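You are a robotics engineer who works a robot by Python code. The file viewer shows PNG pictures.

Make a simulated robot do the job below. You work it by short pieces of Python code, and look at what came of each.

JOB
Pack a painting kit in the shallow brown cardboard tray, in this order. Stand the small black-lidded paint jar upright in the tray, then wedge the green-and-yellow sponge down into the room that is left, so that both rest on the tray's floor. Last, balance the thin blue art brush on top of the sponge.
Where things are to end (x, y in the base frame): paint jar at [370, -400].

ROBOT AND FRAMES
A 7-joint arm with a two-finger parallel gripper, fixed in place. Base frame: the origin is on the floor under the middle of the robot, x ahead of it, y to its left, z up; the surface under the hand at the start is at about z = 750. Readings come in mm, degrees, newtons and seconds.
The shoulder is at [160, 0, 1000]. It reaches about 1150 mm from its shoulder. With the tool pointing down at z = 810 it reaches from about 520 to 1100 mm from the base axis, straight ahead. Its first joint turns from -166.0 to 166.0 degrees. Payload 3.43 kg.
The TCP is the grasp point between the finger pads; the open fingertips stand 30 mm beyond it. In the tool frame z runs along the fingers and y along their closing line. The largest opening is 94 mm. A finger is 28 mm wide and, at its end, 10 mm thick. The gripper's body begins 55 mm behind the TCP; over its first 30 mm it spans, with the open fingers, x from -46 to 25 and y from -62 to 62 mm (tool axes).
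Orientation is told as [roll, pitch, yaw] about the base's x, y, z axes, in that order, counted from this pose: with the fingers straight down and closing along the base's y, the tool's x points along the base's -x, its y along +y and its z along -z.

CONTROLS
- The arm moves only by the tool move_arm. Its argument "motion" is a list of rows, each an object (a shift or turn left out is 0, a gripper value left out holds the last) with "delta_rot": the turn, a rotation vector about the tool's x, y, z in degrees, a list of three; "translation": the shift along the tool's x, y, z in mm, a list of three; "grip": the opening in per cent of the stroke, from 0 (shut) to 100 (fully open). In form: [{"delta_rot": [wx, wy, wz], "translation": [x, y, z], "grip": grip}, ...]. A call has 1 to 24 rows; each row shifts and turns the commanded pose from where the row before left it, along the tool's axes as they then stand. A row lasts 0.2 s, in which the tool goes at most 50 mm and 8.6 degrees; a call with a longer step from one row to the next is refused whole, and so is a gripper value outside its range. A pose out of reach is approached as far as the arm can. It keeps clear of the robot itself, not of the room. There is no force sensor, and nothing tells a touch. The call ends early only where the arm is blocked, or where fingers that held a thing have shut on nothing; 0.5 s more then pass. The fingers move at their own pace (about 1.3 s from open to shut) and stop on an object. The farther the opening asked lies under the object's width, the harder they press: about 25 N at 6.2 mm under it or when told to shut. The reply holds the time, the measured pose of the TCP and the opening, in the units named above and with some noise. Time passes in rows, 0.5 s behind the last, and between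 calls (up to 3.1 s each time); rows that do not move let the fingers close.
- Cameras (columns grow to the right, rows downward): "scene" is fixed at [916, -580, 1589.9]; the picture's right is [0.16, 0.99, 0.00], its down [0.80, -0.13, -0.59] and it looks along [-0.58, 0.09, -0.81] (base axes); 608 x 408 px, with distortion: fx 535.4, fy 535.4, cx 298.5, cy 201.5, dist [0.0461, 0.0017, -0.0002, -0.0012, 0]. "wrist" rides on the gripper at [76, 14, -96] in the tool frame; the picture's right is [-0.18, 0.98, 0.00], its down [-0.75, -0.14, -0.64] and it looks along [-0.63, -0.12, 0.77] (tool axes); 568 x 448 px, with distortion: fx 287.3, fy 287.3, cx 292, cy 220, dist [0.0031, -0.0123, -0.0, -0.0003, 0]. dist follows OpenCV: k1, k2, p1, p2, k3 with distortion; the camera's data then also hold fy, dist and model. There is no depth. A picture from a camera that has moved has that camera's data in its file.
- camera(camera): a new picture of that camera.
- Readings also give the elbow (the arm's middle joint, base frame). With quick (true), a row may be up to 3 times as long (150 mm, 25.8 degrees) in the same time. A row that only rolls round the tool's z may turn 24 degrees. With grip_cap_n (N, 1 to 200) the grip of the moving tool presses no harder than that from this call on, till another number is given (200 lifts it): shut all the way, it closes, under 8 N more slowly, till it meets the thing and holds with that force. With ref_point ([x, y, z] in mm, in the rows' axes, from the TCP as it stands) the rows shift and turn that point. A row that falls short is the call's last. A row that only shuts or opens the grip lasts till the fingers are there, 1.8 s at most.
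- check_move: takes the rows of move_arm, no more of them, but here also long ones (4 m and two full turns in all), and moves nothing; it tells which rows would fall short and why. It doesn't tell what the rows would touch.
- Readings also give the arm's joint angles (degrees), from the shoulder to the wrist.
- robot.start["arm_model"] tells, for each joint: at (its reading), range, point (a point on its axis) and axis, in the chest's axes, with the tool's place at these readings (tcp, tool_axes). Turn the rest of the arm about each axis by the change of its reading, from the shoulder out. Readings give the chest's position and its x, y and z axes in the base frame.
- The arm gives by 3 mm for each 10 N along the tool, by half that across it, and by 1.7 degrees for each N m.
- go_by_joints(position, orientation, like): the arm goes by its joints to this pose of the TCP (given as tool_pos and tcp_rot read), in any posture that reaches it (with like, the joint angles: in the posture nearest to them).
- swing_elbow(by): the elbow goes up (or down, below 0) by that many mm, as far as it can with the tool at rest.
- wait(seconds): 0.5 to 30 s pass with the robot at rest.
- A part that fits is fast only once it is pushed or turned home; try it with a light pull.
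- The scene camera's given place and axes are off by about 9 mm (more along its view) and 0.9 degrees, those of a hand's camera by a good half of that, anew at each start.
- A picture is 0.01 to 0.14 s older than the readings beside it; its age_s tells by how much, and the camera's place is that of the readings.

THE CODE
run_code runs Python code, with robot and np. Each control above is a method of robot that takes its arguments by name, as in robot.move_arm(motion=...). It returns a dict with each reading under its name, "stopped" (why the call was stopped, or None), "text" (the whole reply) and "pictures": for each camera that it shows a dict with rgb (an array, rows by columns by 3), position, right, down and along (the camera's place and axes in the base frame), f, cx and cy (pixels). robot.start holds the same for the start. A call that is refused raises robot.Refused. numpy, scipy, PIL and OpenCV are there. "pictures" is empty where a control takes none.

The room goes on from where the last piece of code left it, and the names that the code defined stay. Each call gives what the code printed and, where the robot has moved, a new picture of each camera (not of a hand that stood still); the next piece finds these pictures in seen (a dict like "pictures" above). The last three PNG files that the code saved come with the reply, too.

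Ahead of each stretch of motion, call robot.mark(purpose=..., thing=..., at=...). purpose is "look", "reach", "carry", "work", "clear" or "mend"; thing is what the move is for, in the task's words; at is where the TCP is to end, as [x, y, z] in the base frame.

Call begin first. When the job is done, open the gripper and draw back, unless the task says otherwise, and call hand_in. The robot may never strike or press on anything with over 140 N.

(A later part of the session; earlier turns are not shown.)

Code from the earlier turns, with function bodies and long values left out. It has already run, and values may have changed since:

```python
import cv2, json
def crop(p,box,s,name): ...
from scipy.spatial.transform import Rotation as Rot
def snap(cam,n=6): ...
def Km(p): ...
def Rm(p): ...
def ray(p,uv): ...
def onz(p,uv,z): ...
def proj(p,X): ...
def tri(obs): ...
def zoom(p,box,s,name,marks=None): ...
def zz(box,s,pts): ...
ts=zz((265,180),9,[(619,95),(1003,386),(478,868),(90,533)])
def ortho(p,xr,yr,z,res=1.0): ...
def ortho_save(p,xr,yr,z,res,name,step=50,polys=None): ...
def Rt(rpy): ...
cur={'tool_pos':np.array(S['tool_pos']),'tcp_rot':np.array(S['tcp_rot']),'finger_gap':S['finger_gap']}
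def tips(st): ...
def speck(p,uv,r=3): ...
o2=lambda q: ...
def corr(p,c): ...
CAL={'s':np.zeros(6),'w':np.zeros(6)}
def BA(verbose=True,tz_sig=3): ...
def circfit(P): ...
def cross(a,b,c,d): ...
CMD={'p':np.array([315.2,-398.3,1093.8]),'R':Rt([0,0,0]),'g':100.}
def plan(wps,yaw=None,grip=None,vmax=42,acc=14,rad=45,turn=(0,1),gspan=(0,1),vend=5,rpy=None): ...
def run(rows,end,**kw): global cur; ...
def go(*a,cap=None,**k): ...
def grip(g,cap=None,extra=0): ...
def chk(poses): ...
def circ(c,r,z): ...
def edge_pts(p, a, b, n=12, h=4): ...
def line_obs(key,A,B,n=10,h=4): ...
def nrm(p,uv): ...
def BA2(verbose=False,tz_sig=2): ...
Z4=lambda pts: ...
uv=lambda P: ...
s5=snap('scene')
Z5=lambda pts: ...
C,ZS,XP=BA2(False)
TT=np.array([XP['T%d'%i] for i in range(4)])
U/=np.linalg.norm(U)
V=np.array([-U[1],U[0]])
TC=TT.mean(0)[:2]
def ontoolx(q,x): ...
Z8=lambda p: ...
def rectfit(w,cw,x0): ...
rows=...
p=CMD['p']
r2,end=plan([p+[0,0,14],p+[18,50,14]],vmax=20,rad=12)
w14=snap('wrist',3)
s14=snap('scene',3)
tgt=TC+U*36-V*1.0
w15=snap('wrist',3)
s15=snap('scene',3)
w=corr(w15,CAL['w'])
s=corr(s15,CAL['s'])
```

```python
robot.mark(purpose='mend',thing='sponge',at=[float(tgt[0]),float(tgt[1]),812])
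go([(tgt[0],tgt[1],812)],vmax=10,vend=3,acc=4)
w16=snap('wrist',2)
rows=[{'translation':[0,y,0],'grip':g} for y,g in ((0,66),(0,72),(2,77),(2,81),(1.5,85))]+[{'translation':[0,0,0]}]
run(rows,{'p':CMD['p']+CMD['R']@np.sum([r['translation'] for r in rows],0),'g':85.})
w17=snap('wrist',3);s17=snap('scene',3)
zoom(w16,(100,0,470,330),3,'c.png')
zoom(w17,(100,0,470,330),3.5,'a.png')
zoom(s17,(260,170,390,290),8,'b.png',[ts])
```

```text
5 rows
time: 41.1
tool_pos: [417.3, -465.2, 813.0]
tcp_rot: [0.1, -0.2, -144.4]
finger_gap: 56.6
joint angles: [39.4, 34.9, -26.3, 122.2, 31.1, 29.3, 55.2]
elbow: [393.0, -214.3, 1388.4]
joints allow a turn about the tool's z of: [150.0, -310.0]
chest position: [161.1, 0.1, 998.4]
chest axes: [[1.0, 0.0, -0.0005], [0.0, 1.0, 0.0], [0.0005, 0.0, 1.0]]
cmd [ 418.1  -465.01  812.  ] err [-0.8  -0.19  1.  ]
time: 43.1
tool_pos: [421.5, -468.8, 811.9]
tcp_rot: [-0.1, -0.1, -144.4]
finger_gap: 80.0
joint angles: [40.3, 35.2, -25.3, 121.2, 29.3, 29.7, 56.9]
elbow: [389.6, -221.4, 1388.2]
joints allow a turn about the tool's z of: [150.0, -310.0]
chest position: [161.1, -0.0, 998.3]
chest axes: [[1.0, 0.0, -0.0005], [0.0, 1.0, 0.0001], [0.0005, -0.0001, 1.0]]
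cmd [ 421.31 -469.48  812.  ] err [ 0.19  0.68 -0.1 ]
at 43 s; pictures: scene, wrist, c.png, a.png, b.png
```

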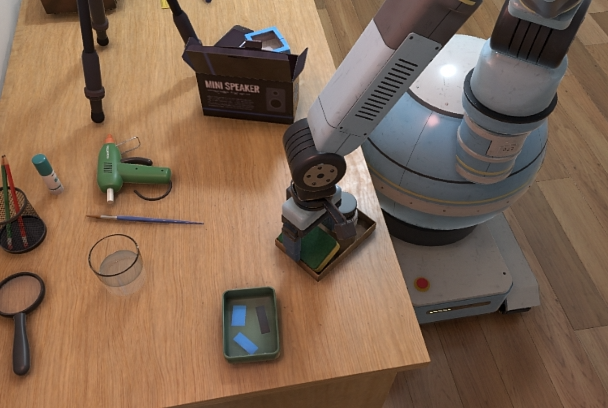

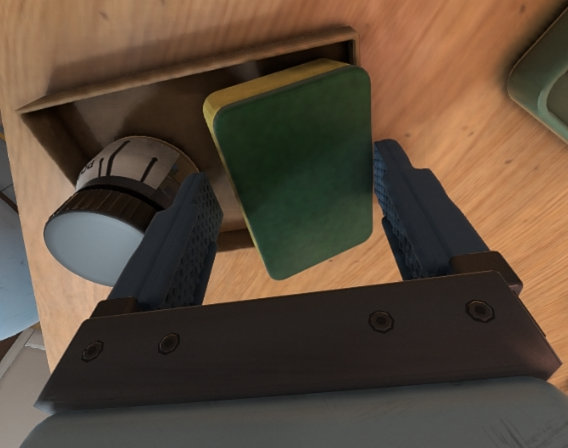

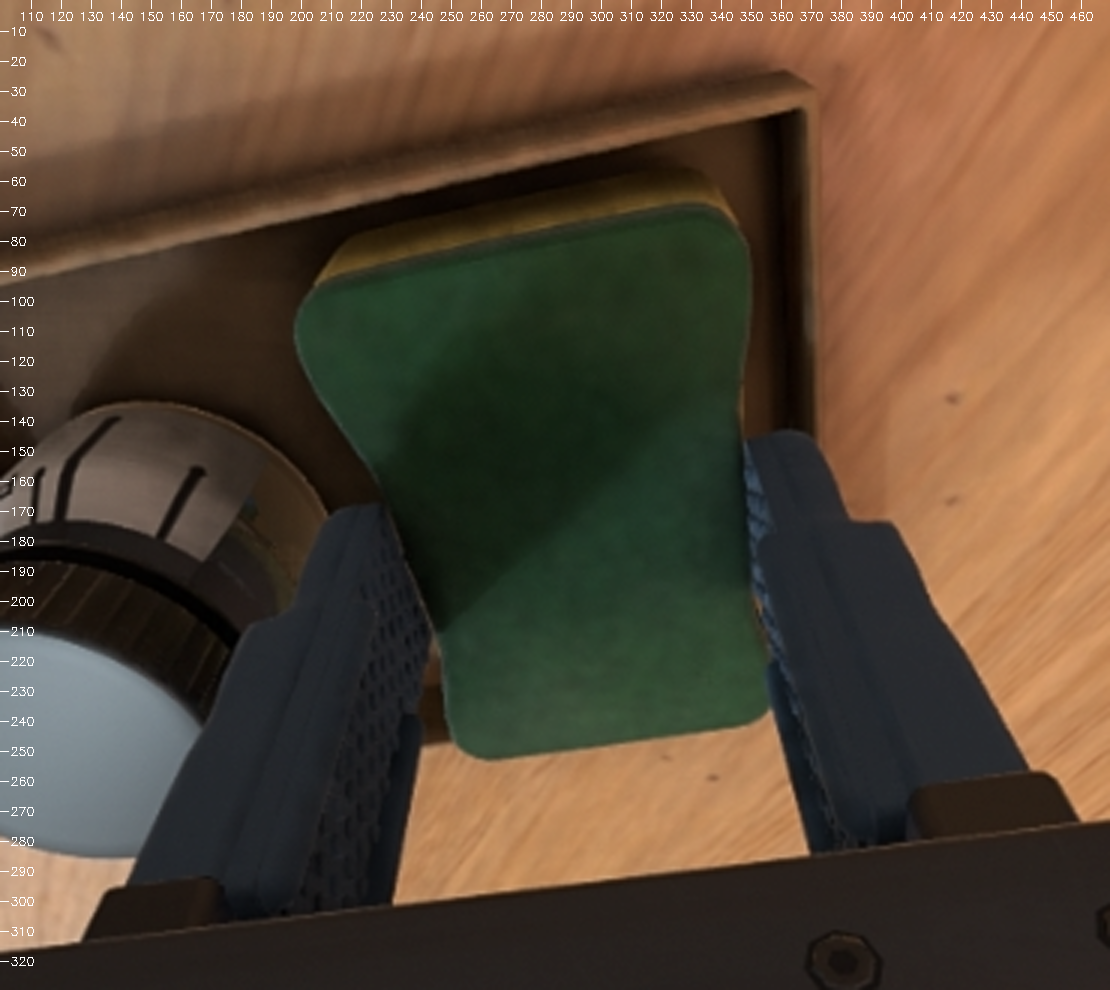

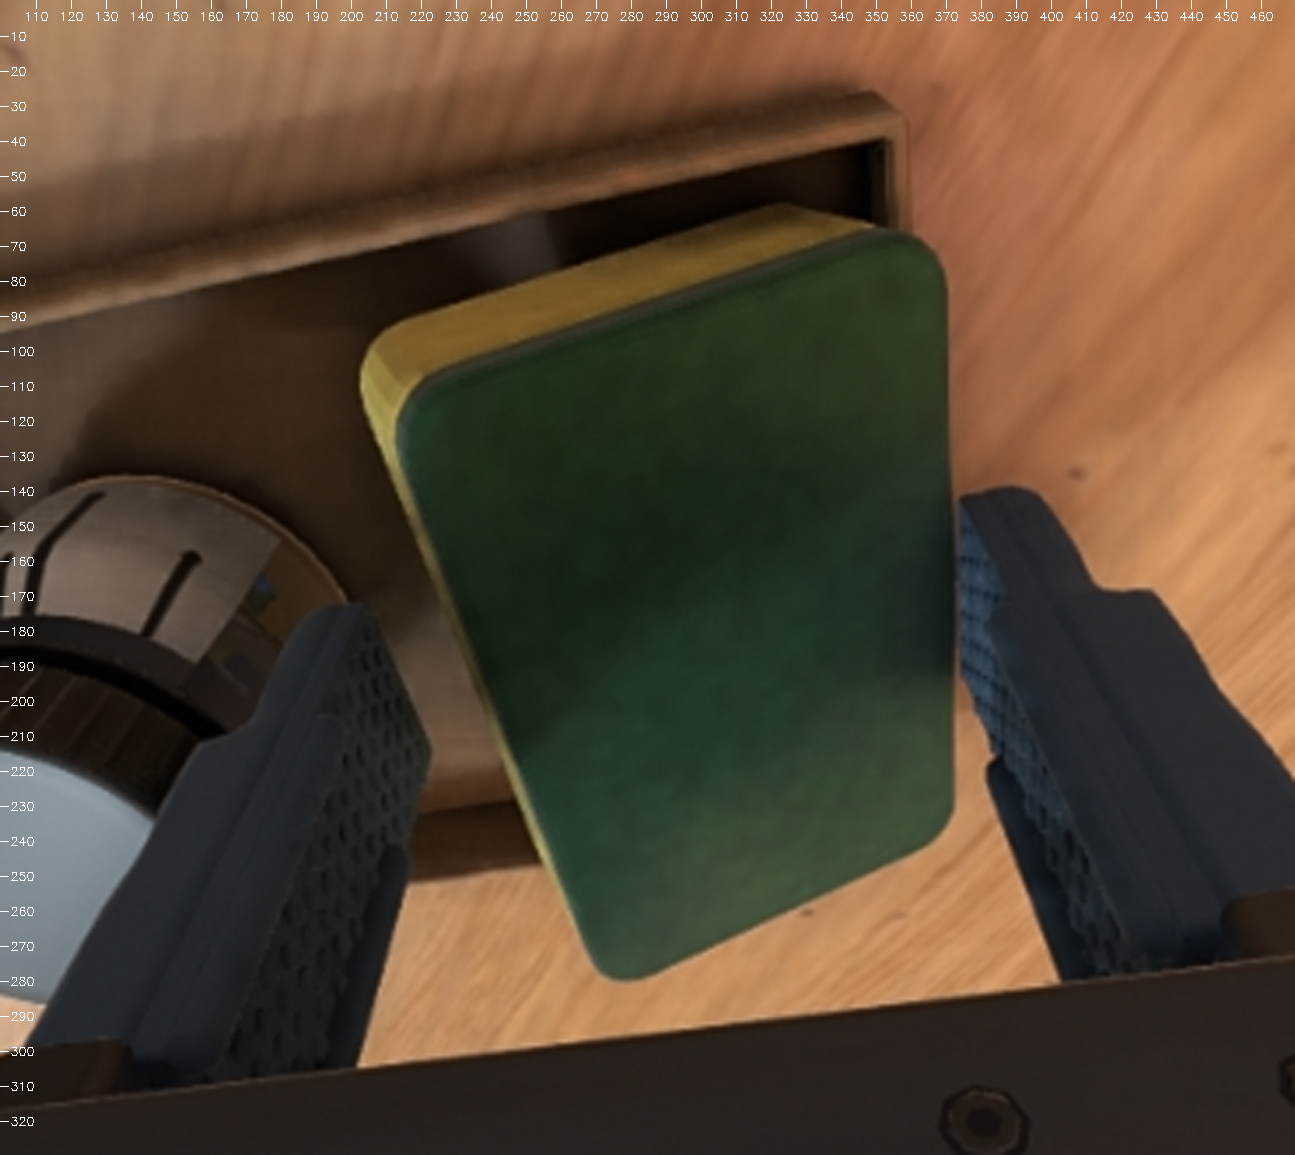

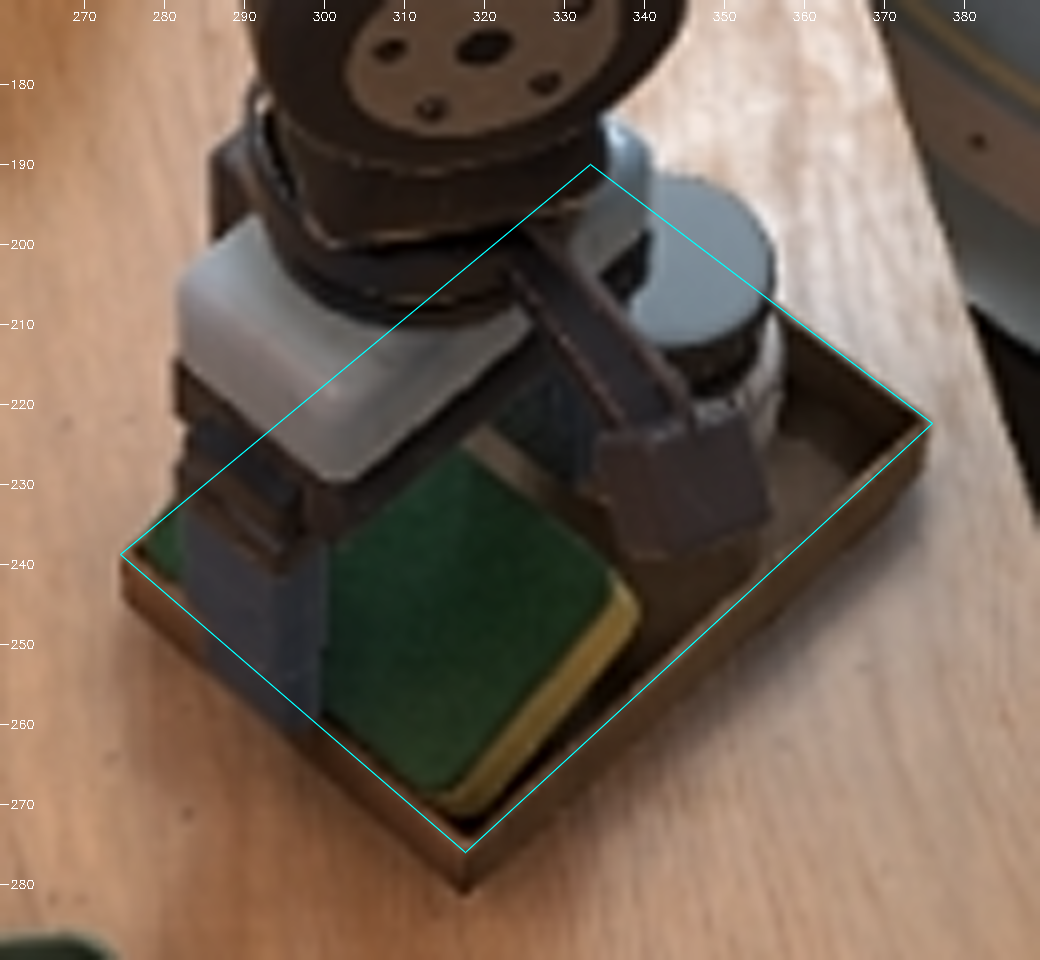

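```python
RY=Rt([0,0,-144.3])
def hinge_rows(seq,v=-1.0,side=1):
    p,R=CMD['p'],CMD['R'];rows=[]
    for u,z,th,g in seq:
        Rn=RY@Rot.from_euler('x',-th,degrees=True).as_matrix()
        q=np.r_[TC+U*u+V*v,z]-Rn@np.array([0,side*g/2,30])
        rows.append({'translation':(R.T@(q-p)).tolist(),'delta_rot':np.degrees(Rot.from_matrix(R.T@Rn).as_rotvec()).tolist(),'grip':g/.94});p,R=q,Rn
    return rows,{'p':p,'R':R,'g':g/.94}
rows,end=hinge_rows([(77,785,0,75.5),(73,789,0,71.5),(70,794,0,68),(68,797,0,62),(67,797,0,53),(67,797,0,44),(67,797,0,35),(67,796,2,27),(67,794,5,22),(67,790,8,22),(67,786,11,22),(67,783,13,22)])
print(robot.check_move(motion=rows)['text'])
robot.mark(purpose='mend',thing='sponge',at=end['p'].tolist())
run(rows,end)
w18=snap('wrist',3);s18=snap('scene',3)
zoom(w18,(100,0,470,330),3.5,'a.png')
zoom(s18,(260,170,390,290),8,'b.png',[ts])
```

```text
every row is in reach
time: 46.2
tool_pos: [427.2, -476.0, 810.7]
tcp_rot: [12.8, -0.2, -144.4]
finger_gap: 40.5
joint angles: [51.3, 31.6, -12.0, 126.8, 39.8, 12.0, 45.2]
elbow: [339.3, -233.8, 1404.2]
joints allow a turn about the tool's z of: [160.0, -320.0]
chest position: [161.2, 0.1, 998.3]
chest axes: [[1.0, 0.0, -0.0006], [0.0, 1.0, 0.0], [0.0006, 0.0, 1.0]]
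cmd [ 425.99 -476.01  809.76] err [1.21 0.01 0.94]
at 46 s; pictures: scene, wrist, a.png, b.png
```

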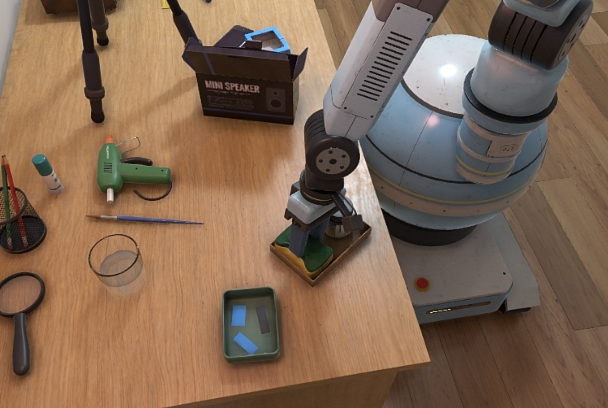

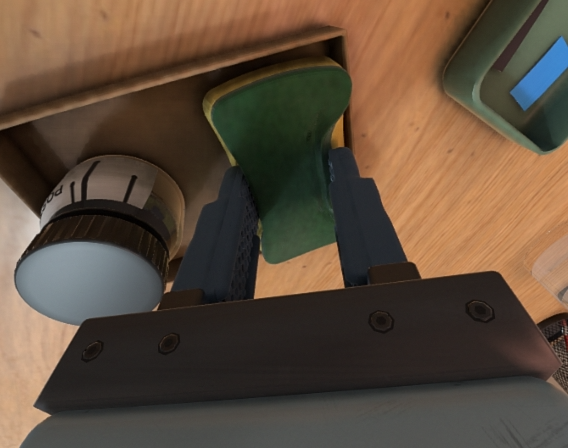

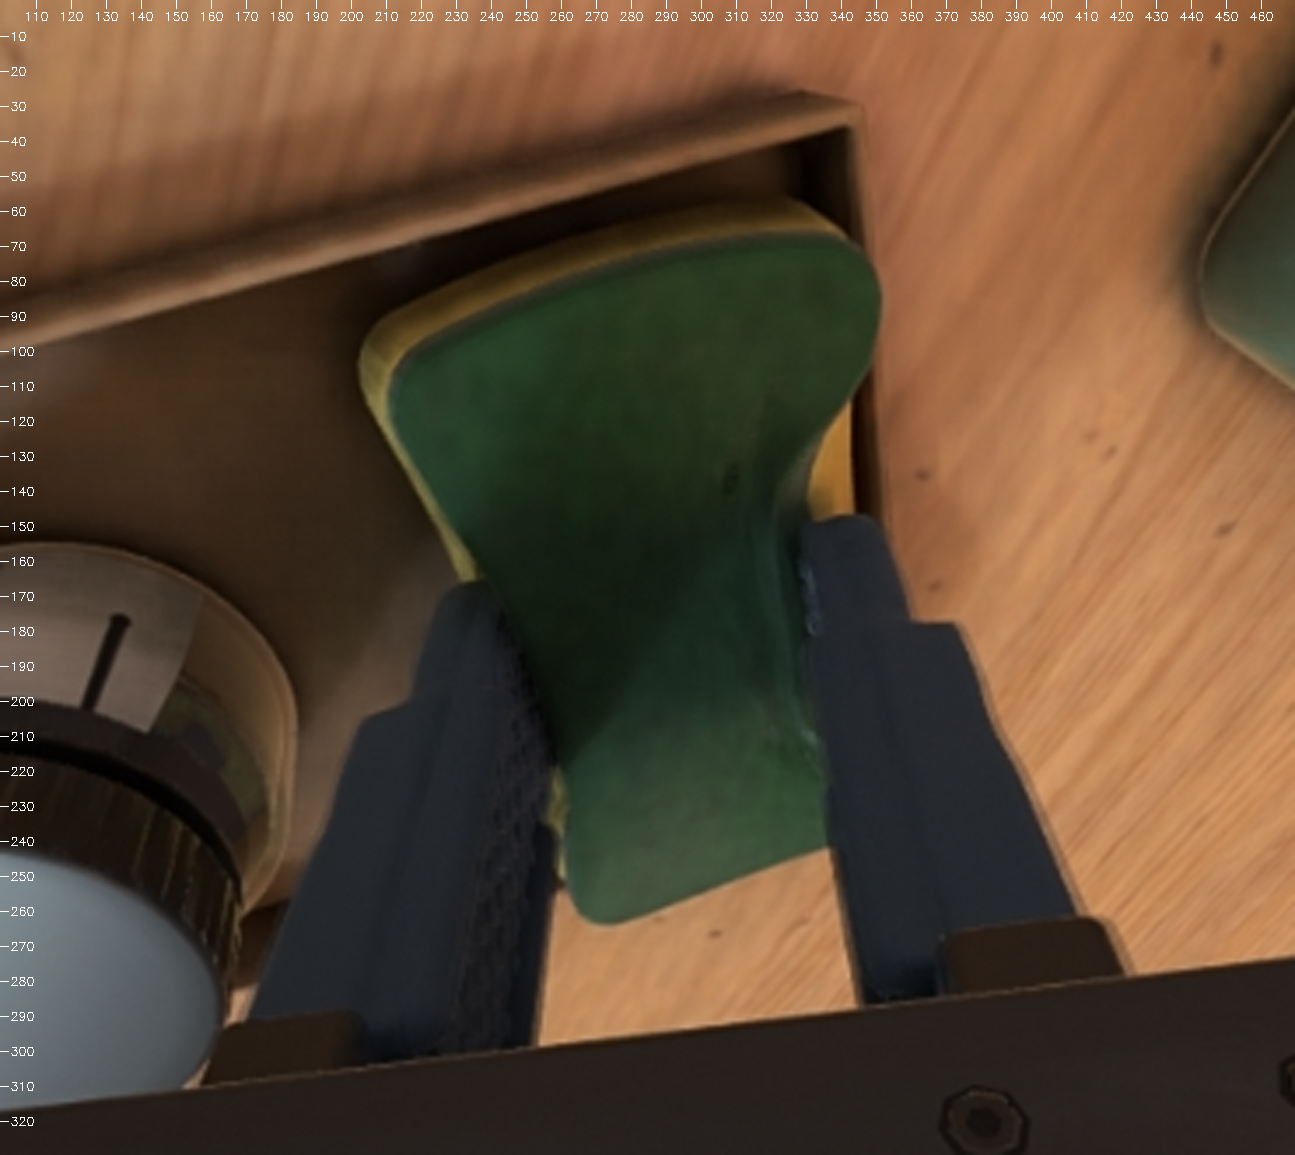

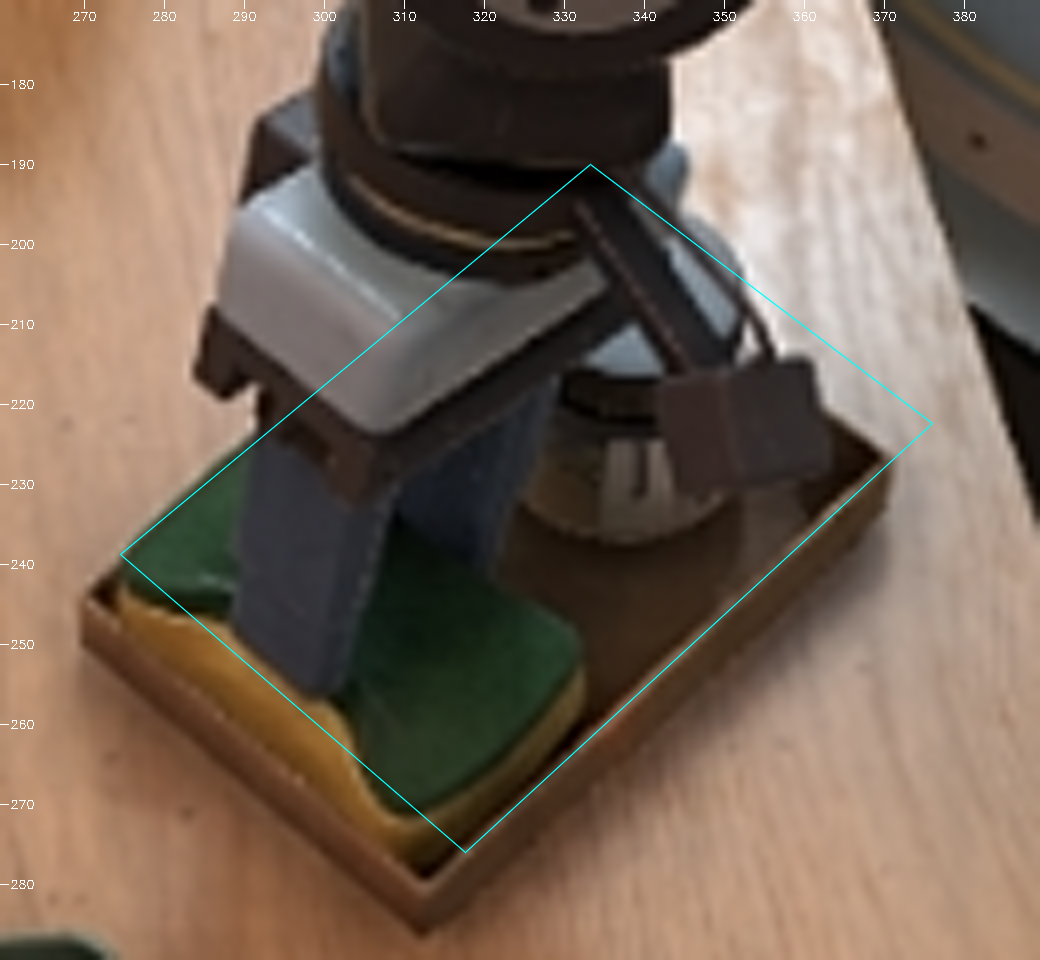

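```python
c13=np.cos(np.radians(13))
rows,end=hinge_rows([(uc+g/2*c13,z,13,g) for uc,z,g in ((55,782.5,40),(52,782,44),(49,782,47),(46,782,47),(43,782,47))])
robot.mark(purpose='mend',thing='tray',at=end['p'].tolist())
run(rows,end)
w19=snap('wrist',3);s19=snap('scene',3)
zoom(w19,(100,0,470,330),3.5,'a.png')
zoom(s19,(260,170,390,290),8,'b.png',[ts])
```

```text
time: 47.9
tool_pos: [418.8, -464.9, 806.6]
tcp_rot: [12.9, -0.2, -144.5]
finger_gap: 45.8
joint angles: [53.2, 31.1, -9.8, 128.8, 40.7, 9.9, 43.8]
elbow: [328.9, -238.9, 1406.4]
joints allow a turn about the tool's z of: [160.0, -320.0]
chest position: [161.0, 0.1, 998.4]
chest axes: [[1.0, 0.0, -0.0003], [0.0, 1.0, 0.0], [0.0003, 0.0, 1.0]]
cmd [ 418.24 -465.22  805.94] err [0.56 0.32 0.66]
at 48 s; pictures: scene, wrist, a.png, b.png
```

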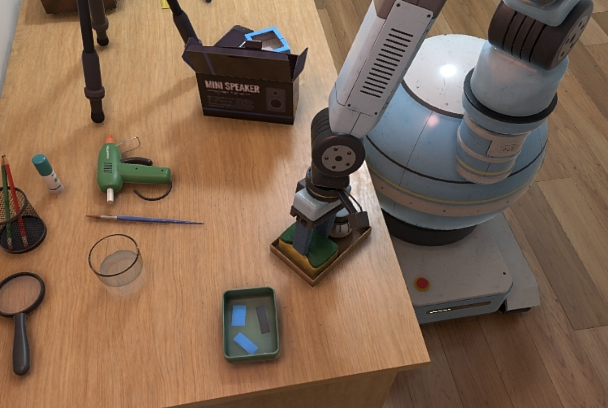

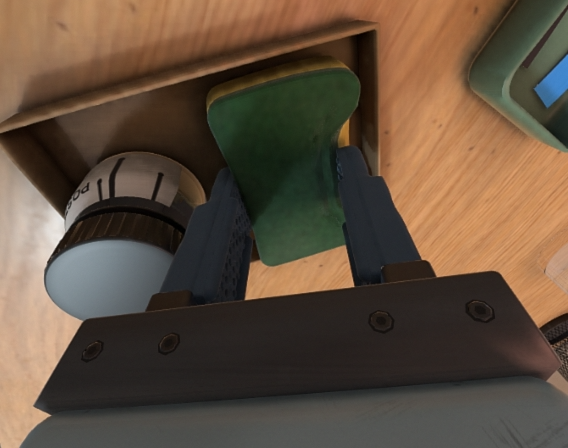

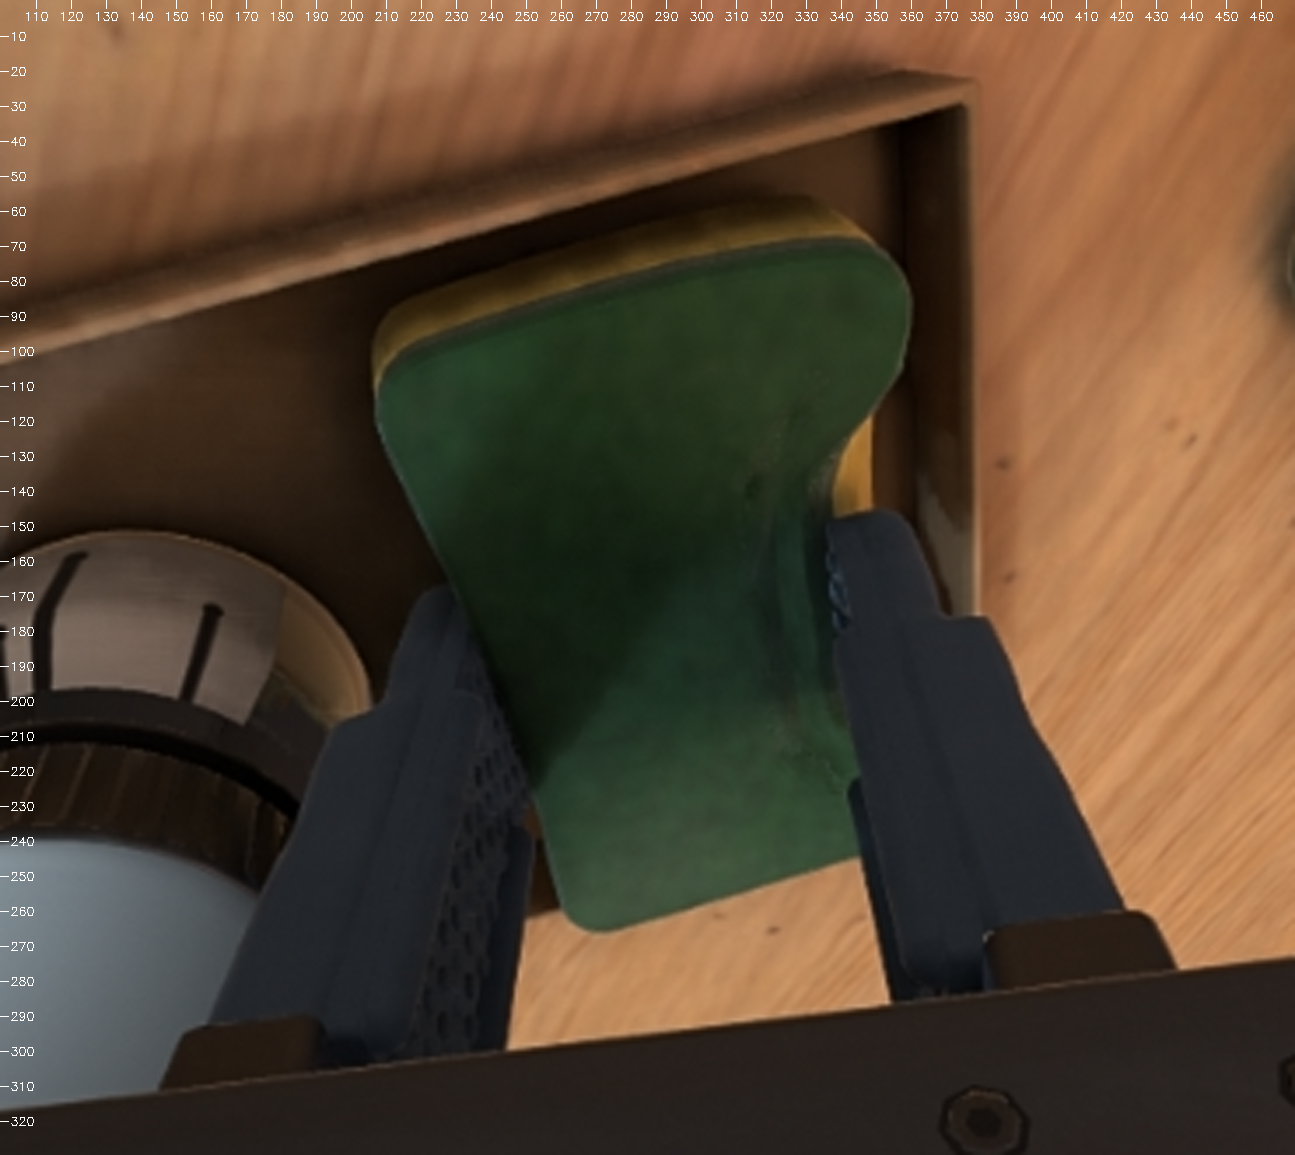

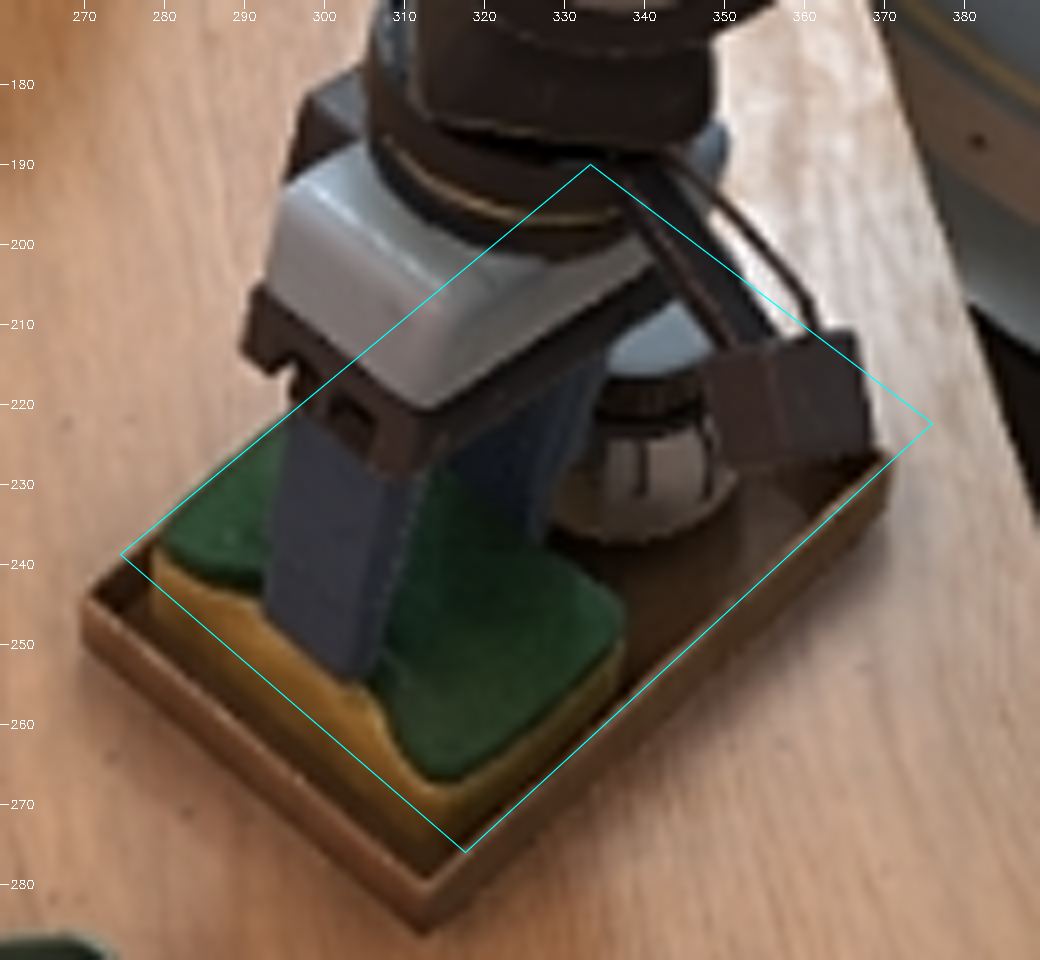

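```python
TC0=TC.copy();U0=U.copy();V0=V.copy()
def tray_shift(sp):
    # follow the two near corners of the tray by template match against the first picture
    out=[]
    for q,box in ((ts[2],(-5,-1,6,8)),(ts[3],(-4,-1,5,9))):
        u0,v0=int(round(q[0])),int(round(q[1]));f=8;m=12
        up=lambda im:cv2.resize(im,None,fx=f,fy=f,interpolation=cv2.INTER_CUBIC)
        t=up(s5['rgb'][v0+box[1]:v0+box[3],u0+box[0]:u0+box[2]]);im=up(sp['rgb'][v0+box[1]-m:v0+box[3]+m,u0+box[0]-m:u0+box[2]+m])
        r=cv2.matchTemplate(im,t,cv2.TM_CCOEFF_NORMED);_,mx,_,l=cv2.minMaxLoc(r);d=np.array(l)/f-m
        D=(onz(C['s0'],q+d,771.2)-onz(C['s0'],q,771.2))[:2];out.append([D@U0,D@V0,mx])
    return np.array(out)
d=tray_shift(s19);print(d,tray_shift(s17))
```

```text
[[13.91  1.18  0.96]
 [14.94  2.06  0.98]] [[0.33 0.01 0.98]
 [0.38 0.39 0.98]]
at 48 s; pictures: none, as the robot has not moved
```

```python
TC=TC0+14*U+1.4*V
seq=[(uc+g/2*np.cos(np.radians(th)),z,th,g) for uc,z,th,g in ((31,782,10,47),(34,782,7,51),(36,782,4,57),(37,782,1,63),(38,782,0,69),(38.5,782,0,74),(38.5,782,0,74))]
rows,end=hinge_rows(seq,v=-1.5)
robot.mark(purpose='mend',thing='sponge',at=end['p'].tolist())
run(rows,end)
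w20=snap('wrist',3);s20=snap('scene',3);print(tray_shift(s20))
zoom(w20,(100,0,470,330),3.5,'a.png')
zoom(s20,(260,170,390,290),8,'b.png',[ts])
```

```text
time: 49.5
tool_pos: [428.7, -478.5, 812.0]
tcp_rot: [0.0, 0.1, -144.4]
finger_gap: 74.3
joint angles: [39.9, 36.0, -25.9, 119.7, 30.5, 30.6, 56.3]
elbow: [397.0, -222.9, 1380.1]
joints allow a turn about the tool's z of: [150.0, -310.0]
chest position: [161.1, -0.0, 998.3]
chest axes: [[1.0, 0.0, -0.0005], [0.0, 1.0, 0.0001], [0.0005, -0.0001, 1.0]]
cmd [ 428.44 -477.9   812.  ] err [ 0.26 -0.6   0.  ]
[[14.07  1.02  0.97]
 [14.94  2.06  0.98]]
at 51 s; pictures: scene, wrist, a.png, b.png
```

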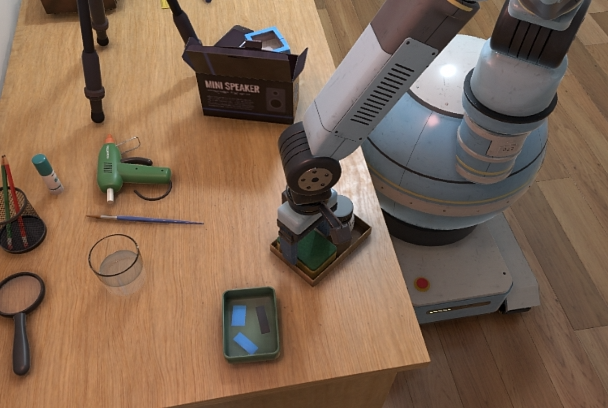

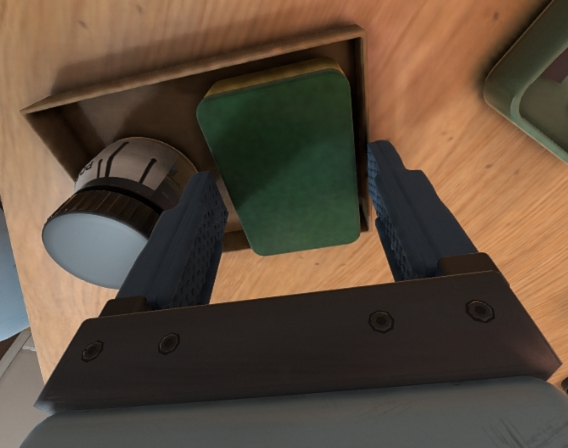

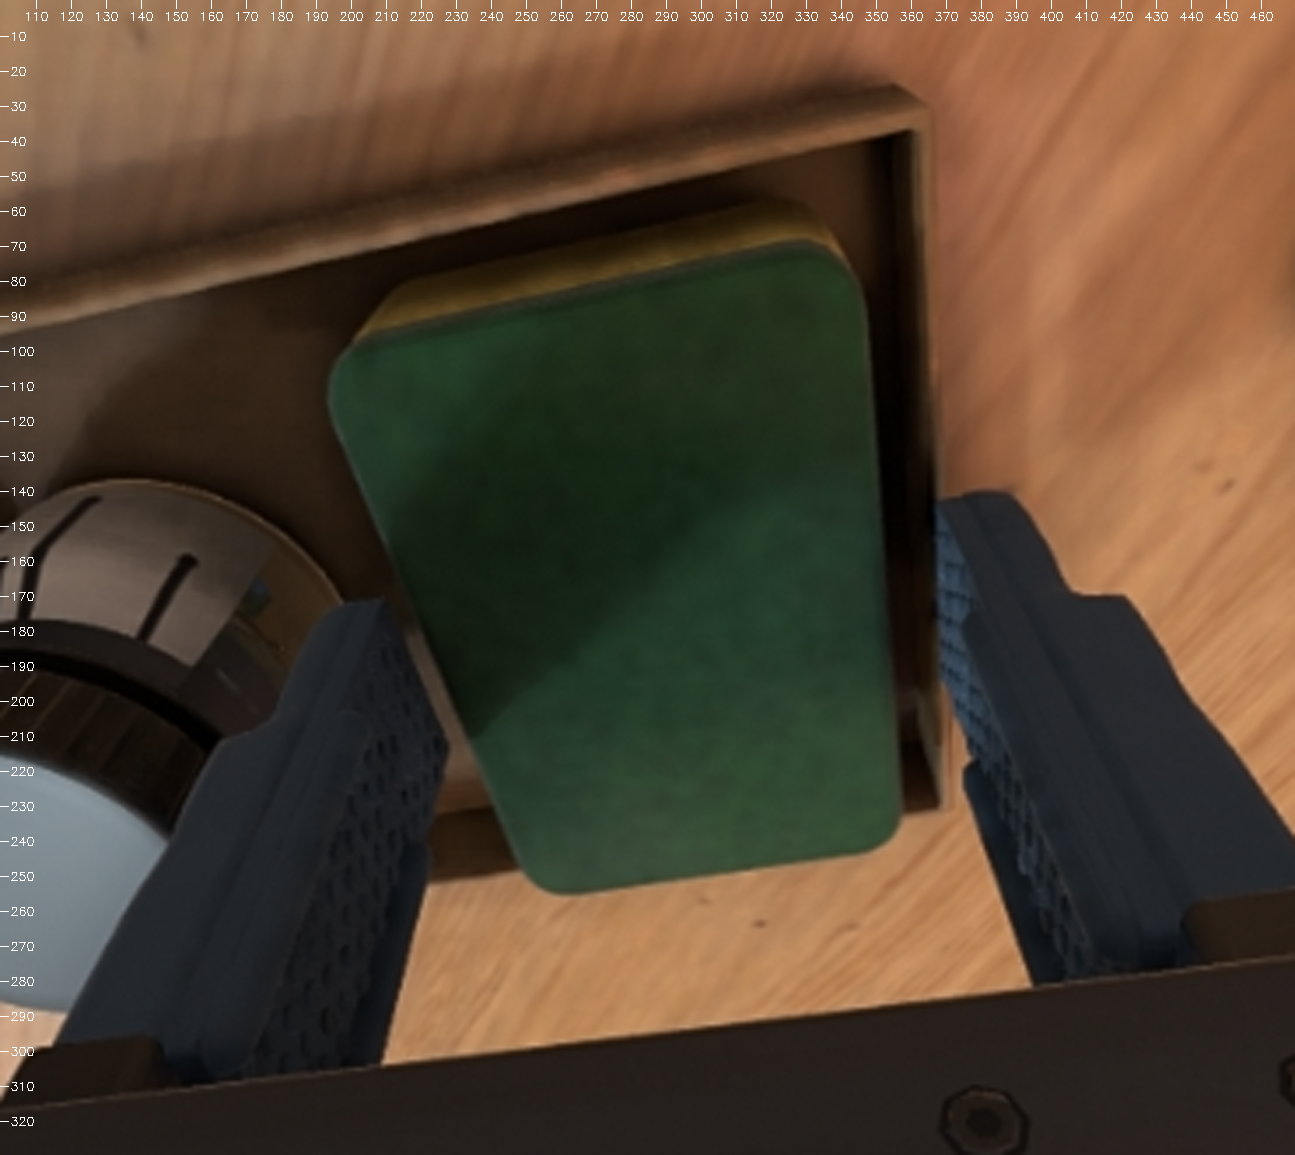

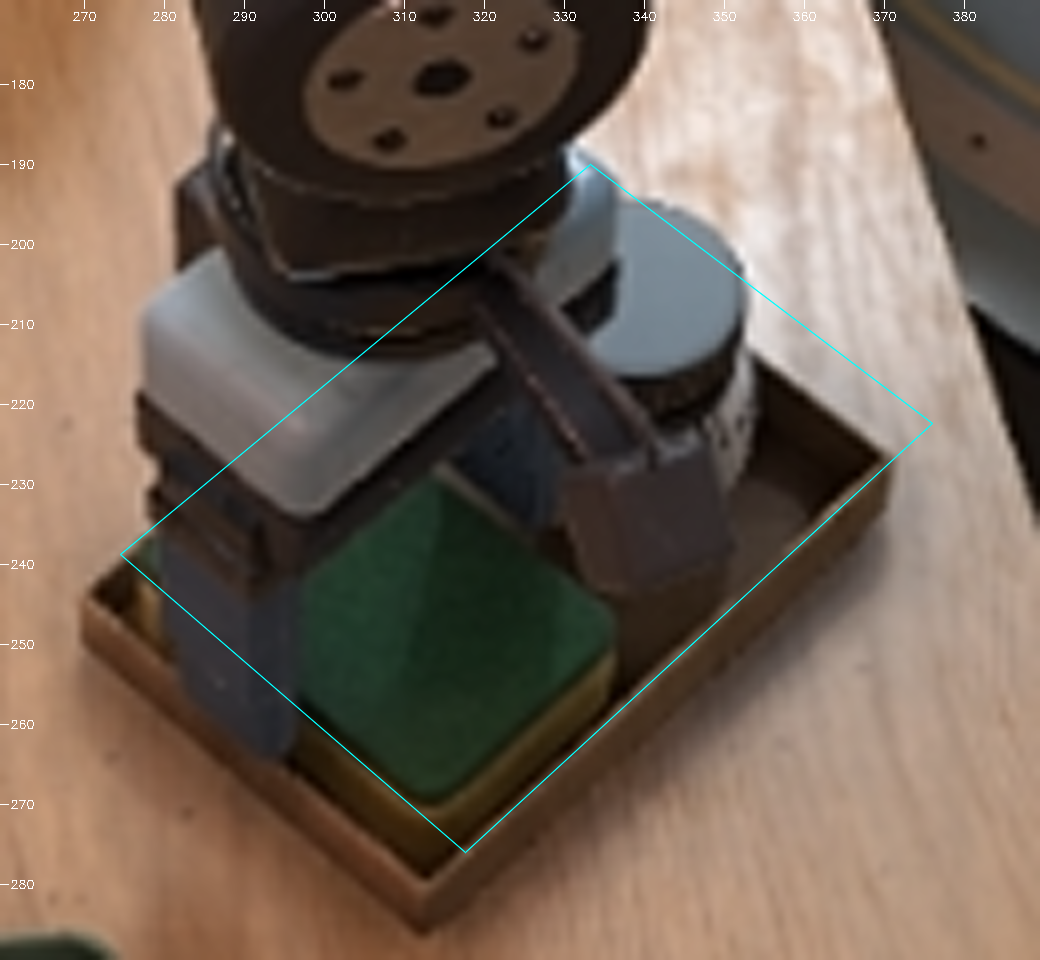

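```python
w=corr(w20,CAL['w']);s=corr(s20,CAL['s'])
E20=[((400,337),(760,250)),((868,330),(900,790)),((850,857),(600,893)),((510,852),(345,440))]
c20=[Z8([cross(*E20[i],*E20[(i+1)%4])])[0] for i in range(4)]
P=rectfit(w,c20,[425,-475,782,0,0,-144]);print([uv(q) for q in P],P[:,2])
l20=zz((260,170),8,[(640,203),(700,222),(738,262),(742,310),(710,355),(650,376),(600,370)])
print('jar',circfit([onz(s,q,817.9) for q in l20]))
for z in(775,785,795): print(z,[uv(onz(w,q,z)) for q in[(485,90),(488,104),(505,118),(560,155)]],[uv(onz(C['s0'],q,z)) for q in[(268,287.5),(272,289),(274,294)]])
print([uv(onz(w,q,751)) for q in[(485,85),(495,65),(520,35)]])
```

```text
rect [ 426.85 -477.55  784.57   -1.54   -0.52 -144.13] 1.8099369086520767
[array([69.12, 45.19]), array([ 69.44, -50.2 ]), array([  5.47, -50.4 ]), array([ 5.15, 45.  ])] [783.28 784.14 785.86 785.  ]
jar (array([ 379.15, -408.97]), np.float64(24.27499341851603))
775 [array([129.16,  22.33]), array([131.87,  15.76]), array([141.21,   7.57]), array([174.45, -17.85])] [array([143.65,   8.81]), array([140.81,  15.76]), array([144.94,  24.99])]
785 [array([123.34,  26.3 ]), array([125.84,  20.23]), array([134.47,  12.66]), array([165.17, -10.81])] [array([146.88,  12.86]), array([144.08,  19.73]), array([148.15,  28.85])]
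795 [array([117.52,  30.26]), array([119.82,  24.7 ]), array([127.73,  17.76]), array([155.89,  -3.78])] [array([150.11,  16.92]), array([147.34,  23.7 ]), array([151.37,  32.71])]
[array([142.58,  15.38]), array([145.36,  24.27]), array([153.92,  35.63])]
at 51 s; pictures: none, as the robot has not moved
```

```python
Q=lambda u,v,z:np.r_[TC+U*u+V*v,z]
robot.mark(purpose='mend',thing='tray',at=Q(83,-1,792).tolist())
go([Q(38.5,-1.5,842),Q(103,-1,842),Q(103,-1,824)],grip=15,gspan=(.25,.8),vmax=16,rad=14,cap=200)
w21=snap('wrist',3);s21=snap('scene',3);print(tray_shift(s21))
w=corr(w21,CAL['w']);s=corr(s21,CAL['s'])
low=dict(cur);low['tool_pos']=np.array(cur['tool_pos'])-[0,0,23]
zoom(w,(60,0,470,330),3,'a.png',[proj(w,t) for t in tips(low)])
zoom(s21,(245,170,390,300),7,'b.png',[ts])
```

```text
8 rows
time: 53.0
tool_pos: [466.6, -530.5, 824.5]
tcp_rot: [0.1, 0.0, -144.4]
finger_gap: 14.5
joint angles: [39.1, 39.7, -27.5, 109.8, 29.1, 37.4, 59.6]
elbow: [419.0, -235.4, 1360.1]
joints allow a turn about the tool's z of: [140.0, -310.0]
chest position: [161.1, -0.0, 998.3]
chest axes: [[1.0, 0.0, -0.0005], [0.0, 1.0, 0.0001], [0.0005, -0.0001, 1.0]]
cmd [ 466.47 -529.99  824.  ] err [ 0.13 -0.51  0.5 ]
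[[13.91  1.18  0.91]
 [ 0.72 -6.54  0.77]]
at 53 s; pictures: scene, wrist, a.png, b.png
```

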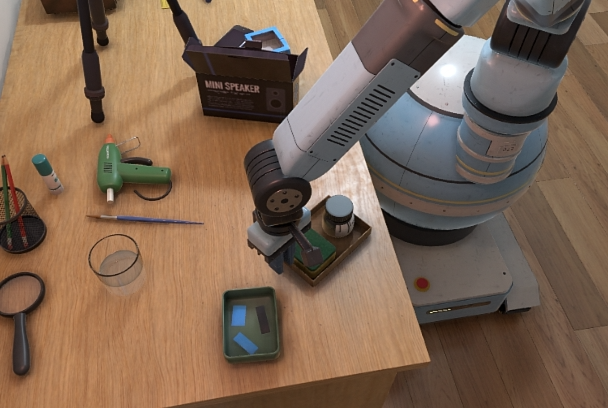

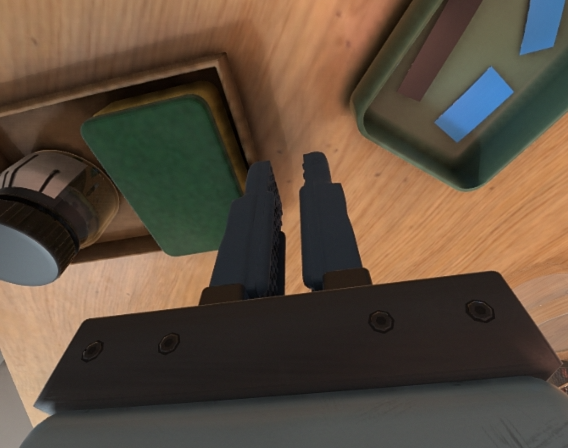

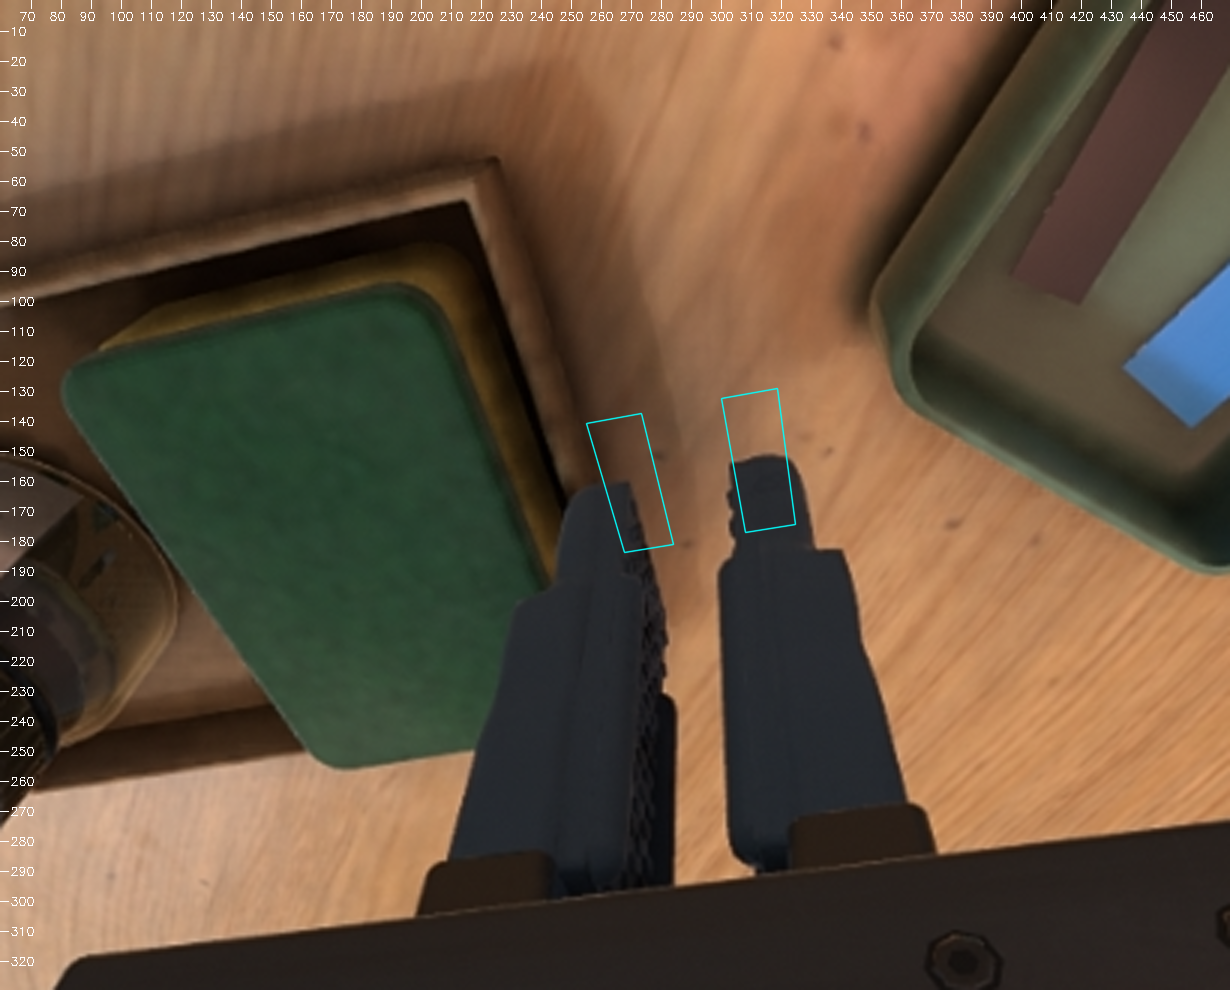

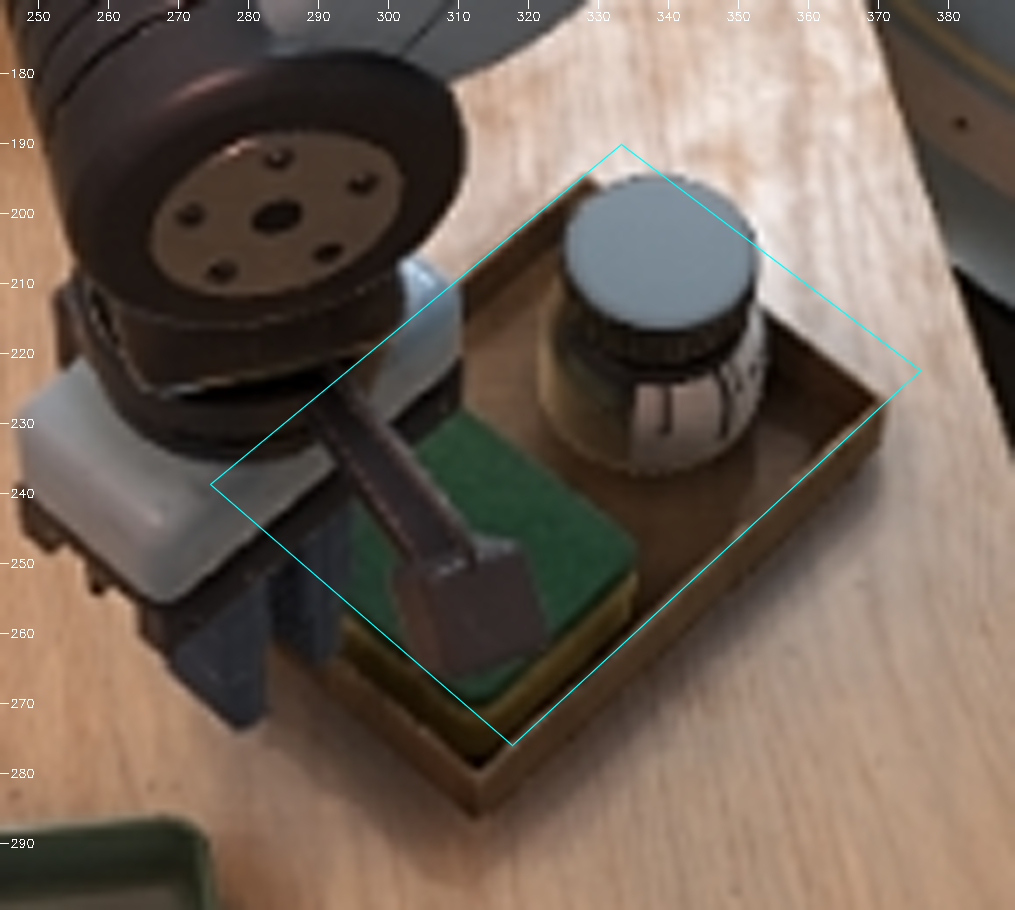

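```python
go([Q(103,-1,791),Q(83.2,-2,791)],vmax=8,rad=6,vend=2,acc=3)
w22=snap('wrist',3);s22=snap('scene');print(tray_shift(s22))
s=corr(s22,CAL['s'])
zoom(s22,(260,170,390,290),8,'b.png',[ts])
zoom(s22,(75,195,215,245),10,'c.png')
```

```text
8 rows
time: 54.8
tool_pos: [454.1, -515.4, 791.1]
tcp_rot: [0.1, 0.0, -144.4]
finger_gap: 14.4
joint angles: [40.8, 41.2, -25.2, 112.9, 31.5, 32.6, 56.9]
elbow: [420.8, -245.7, 1349.8]
joints allow a turn about the tool's z of: [140.0, -310.0]
chest position: [161.2, -0.0, 998.3]
chest axes: [[1.0, 0.0, -0.0006], [0.0, 1.0, 0.0], [0.0006, 0.0, 1.0]]
cmd [ 454.12 -514.49  791.  ] err [-0.02 -0.91  0.1 ]
[[  0.51   0.18   0.92]
 [ -3.05 -28.6    0.76]]
at 57 s; pictures: scene, wrist, b.png, c.png
```

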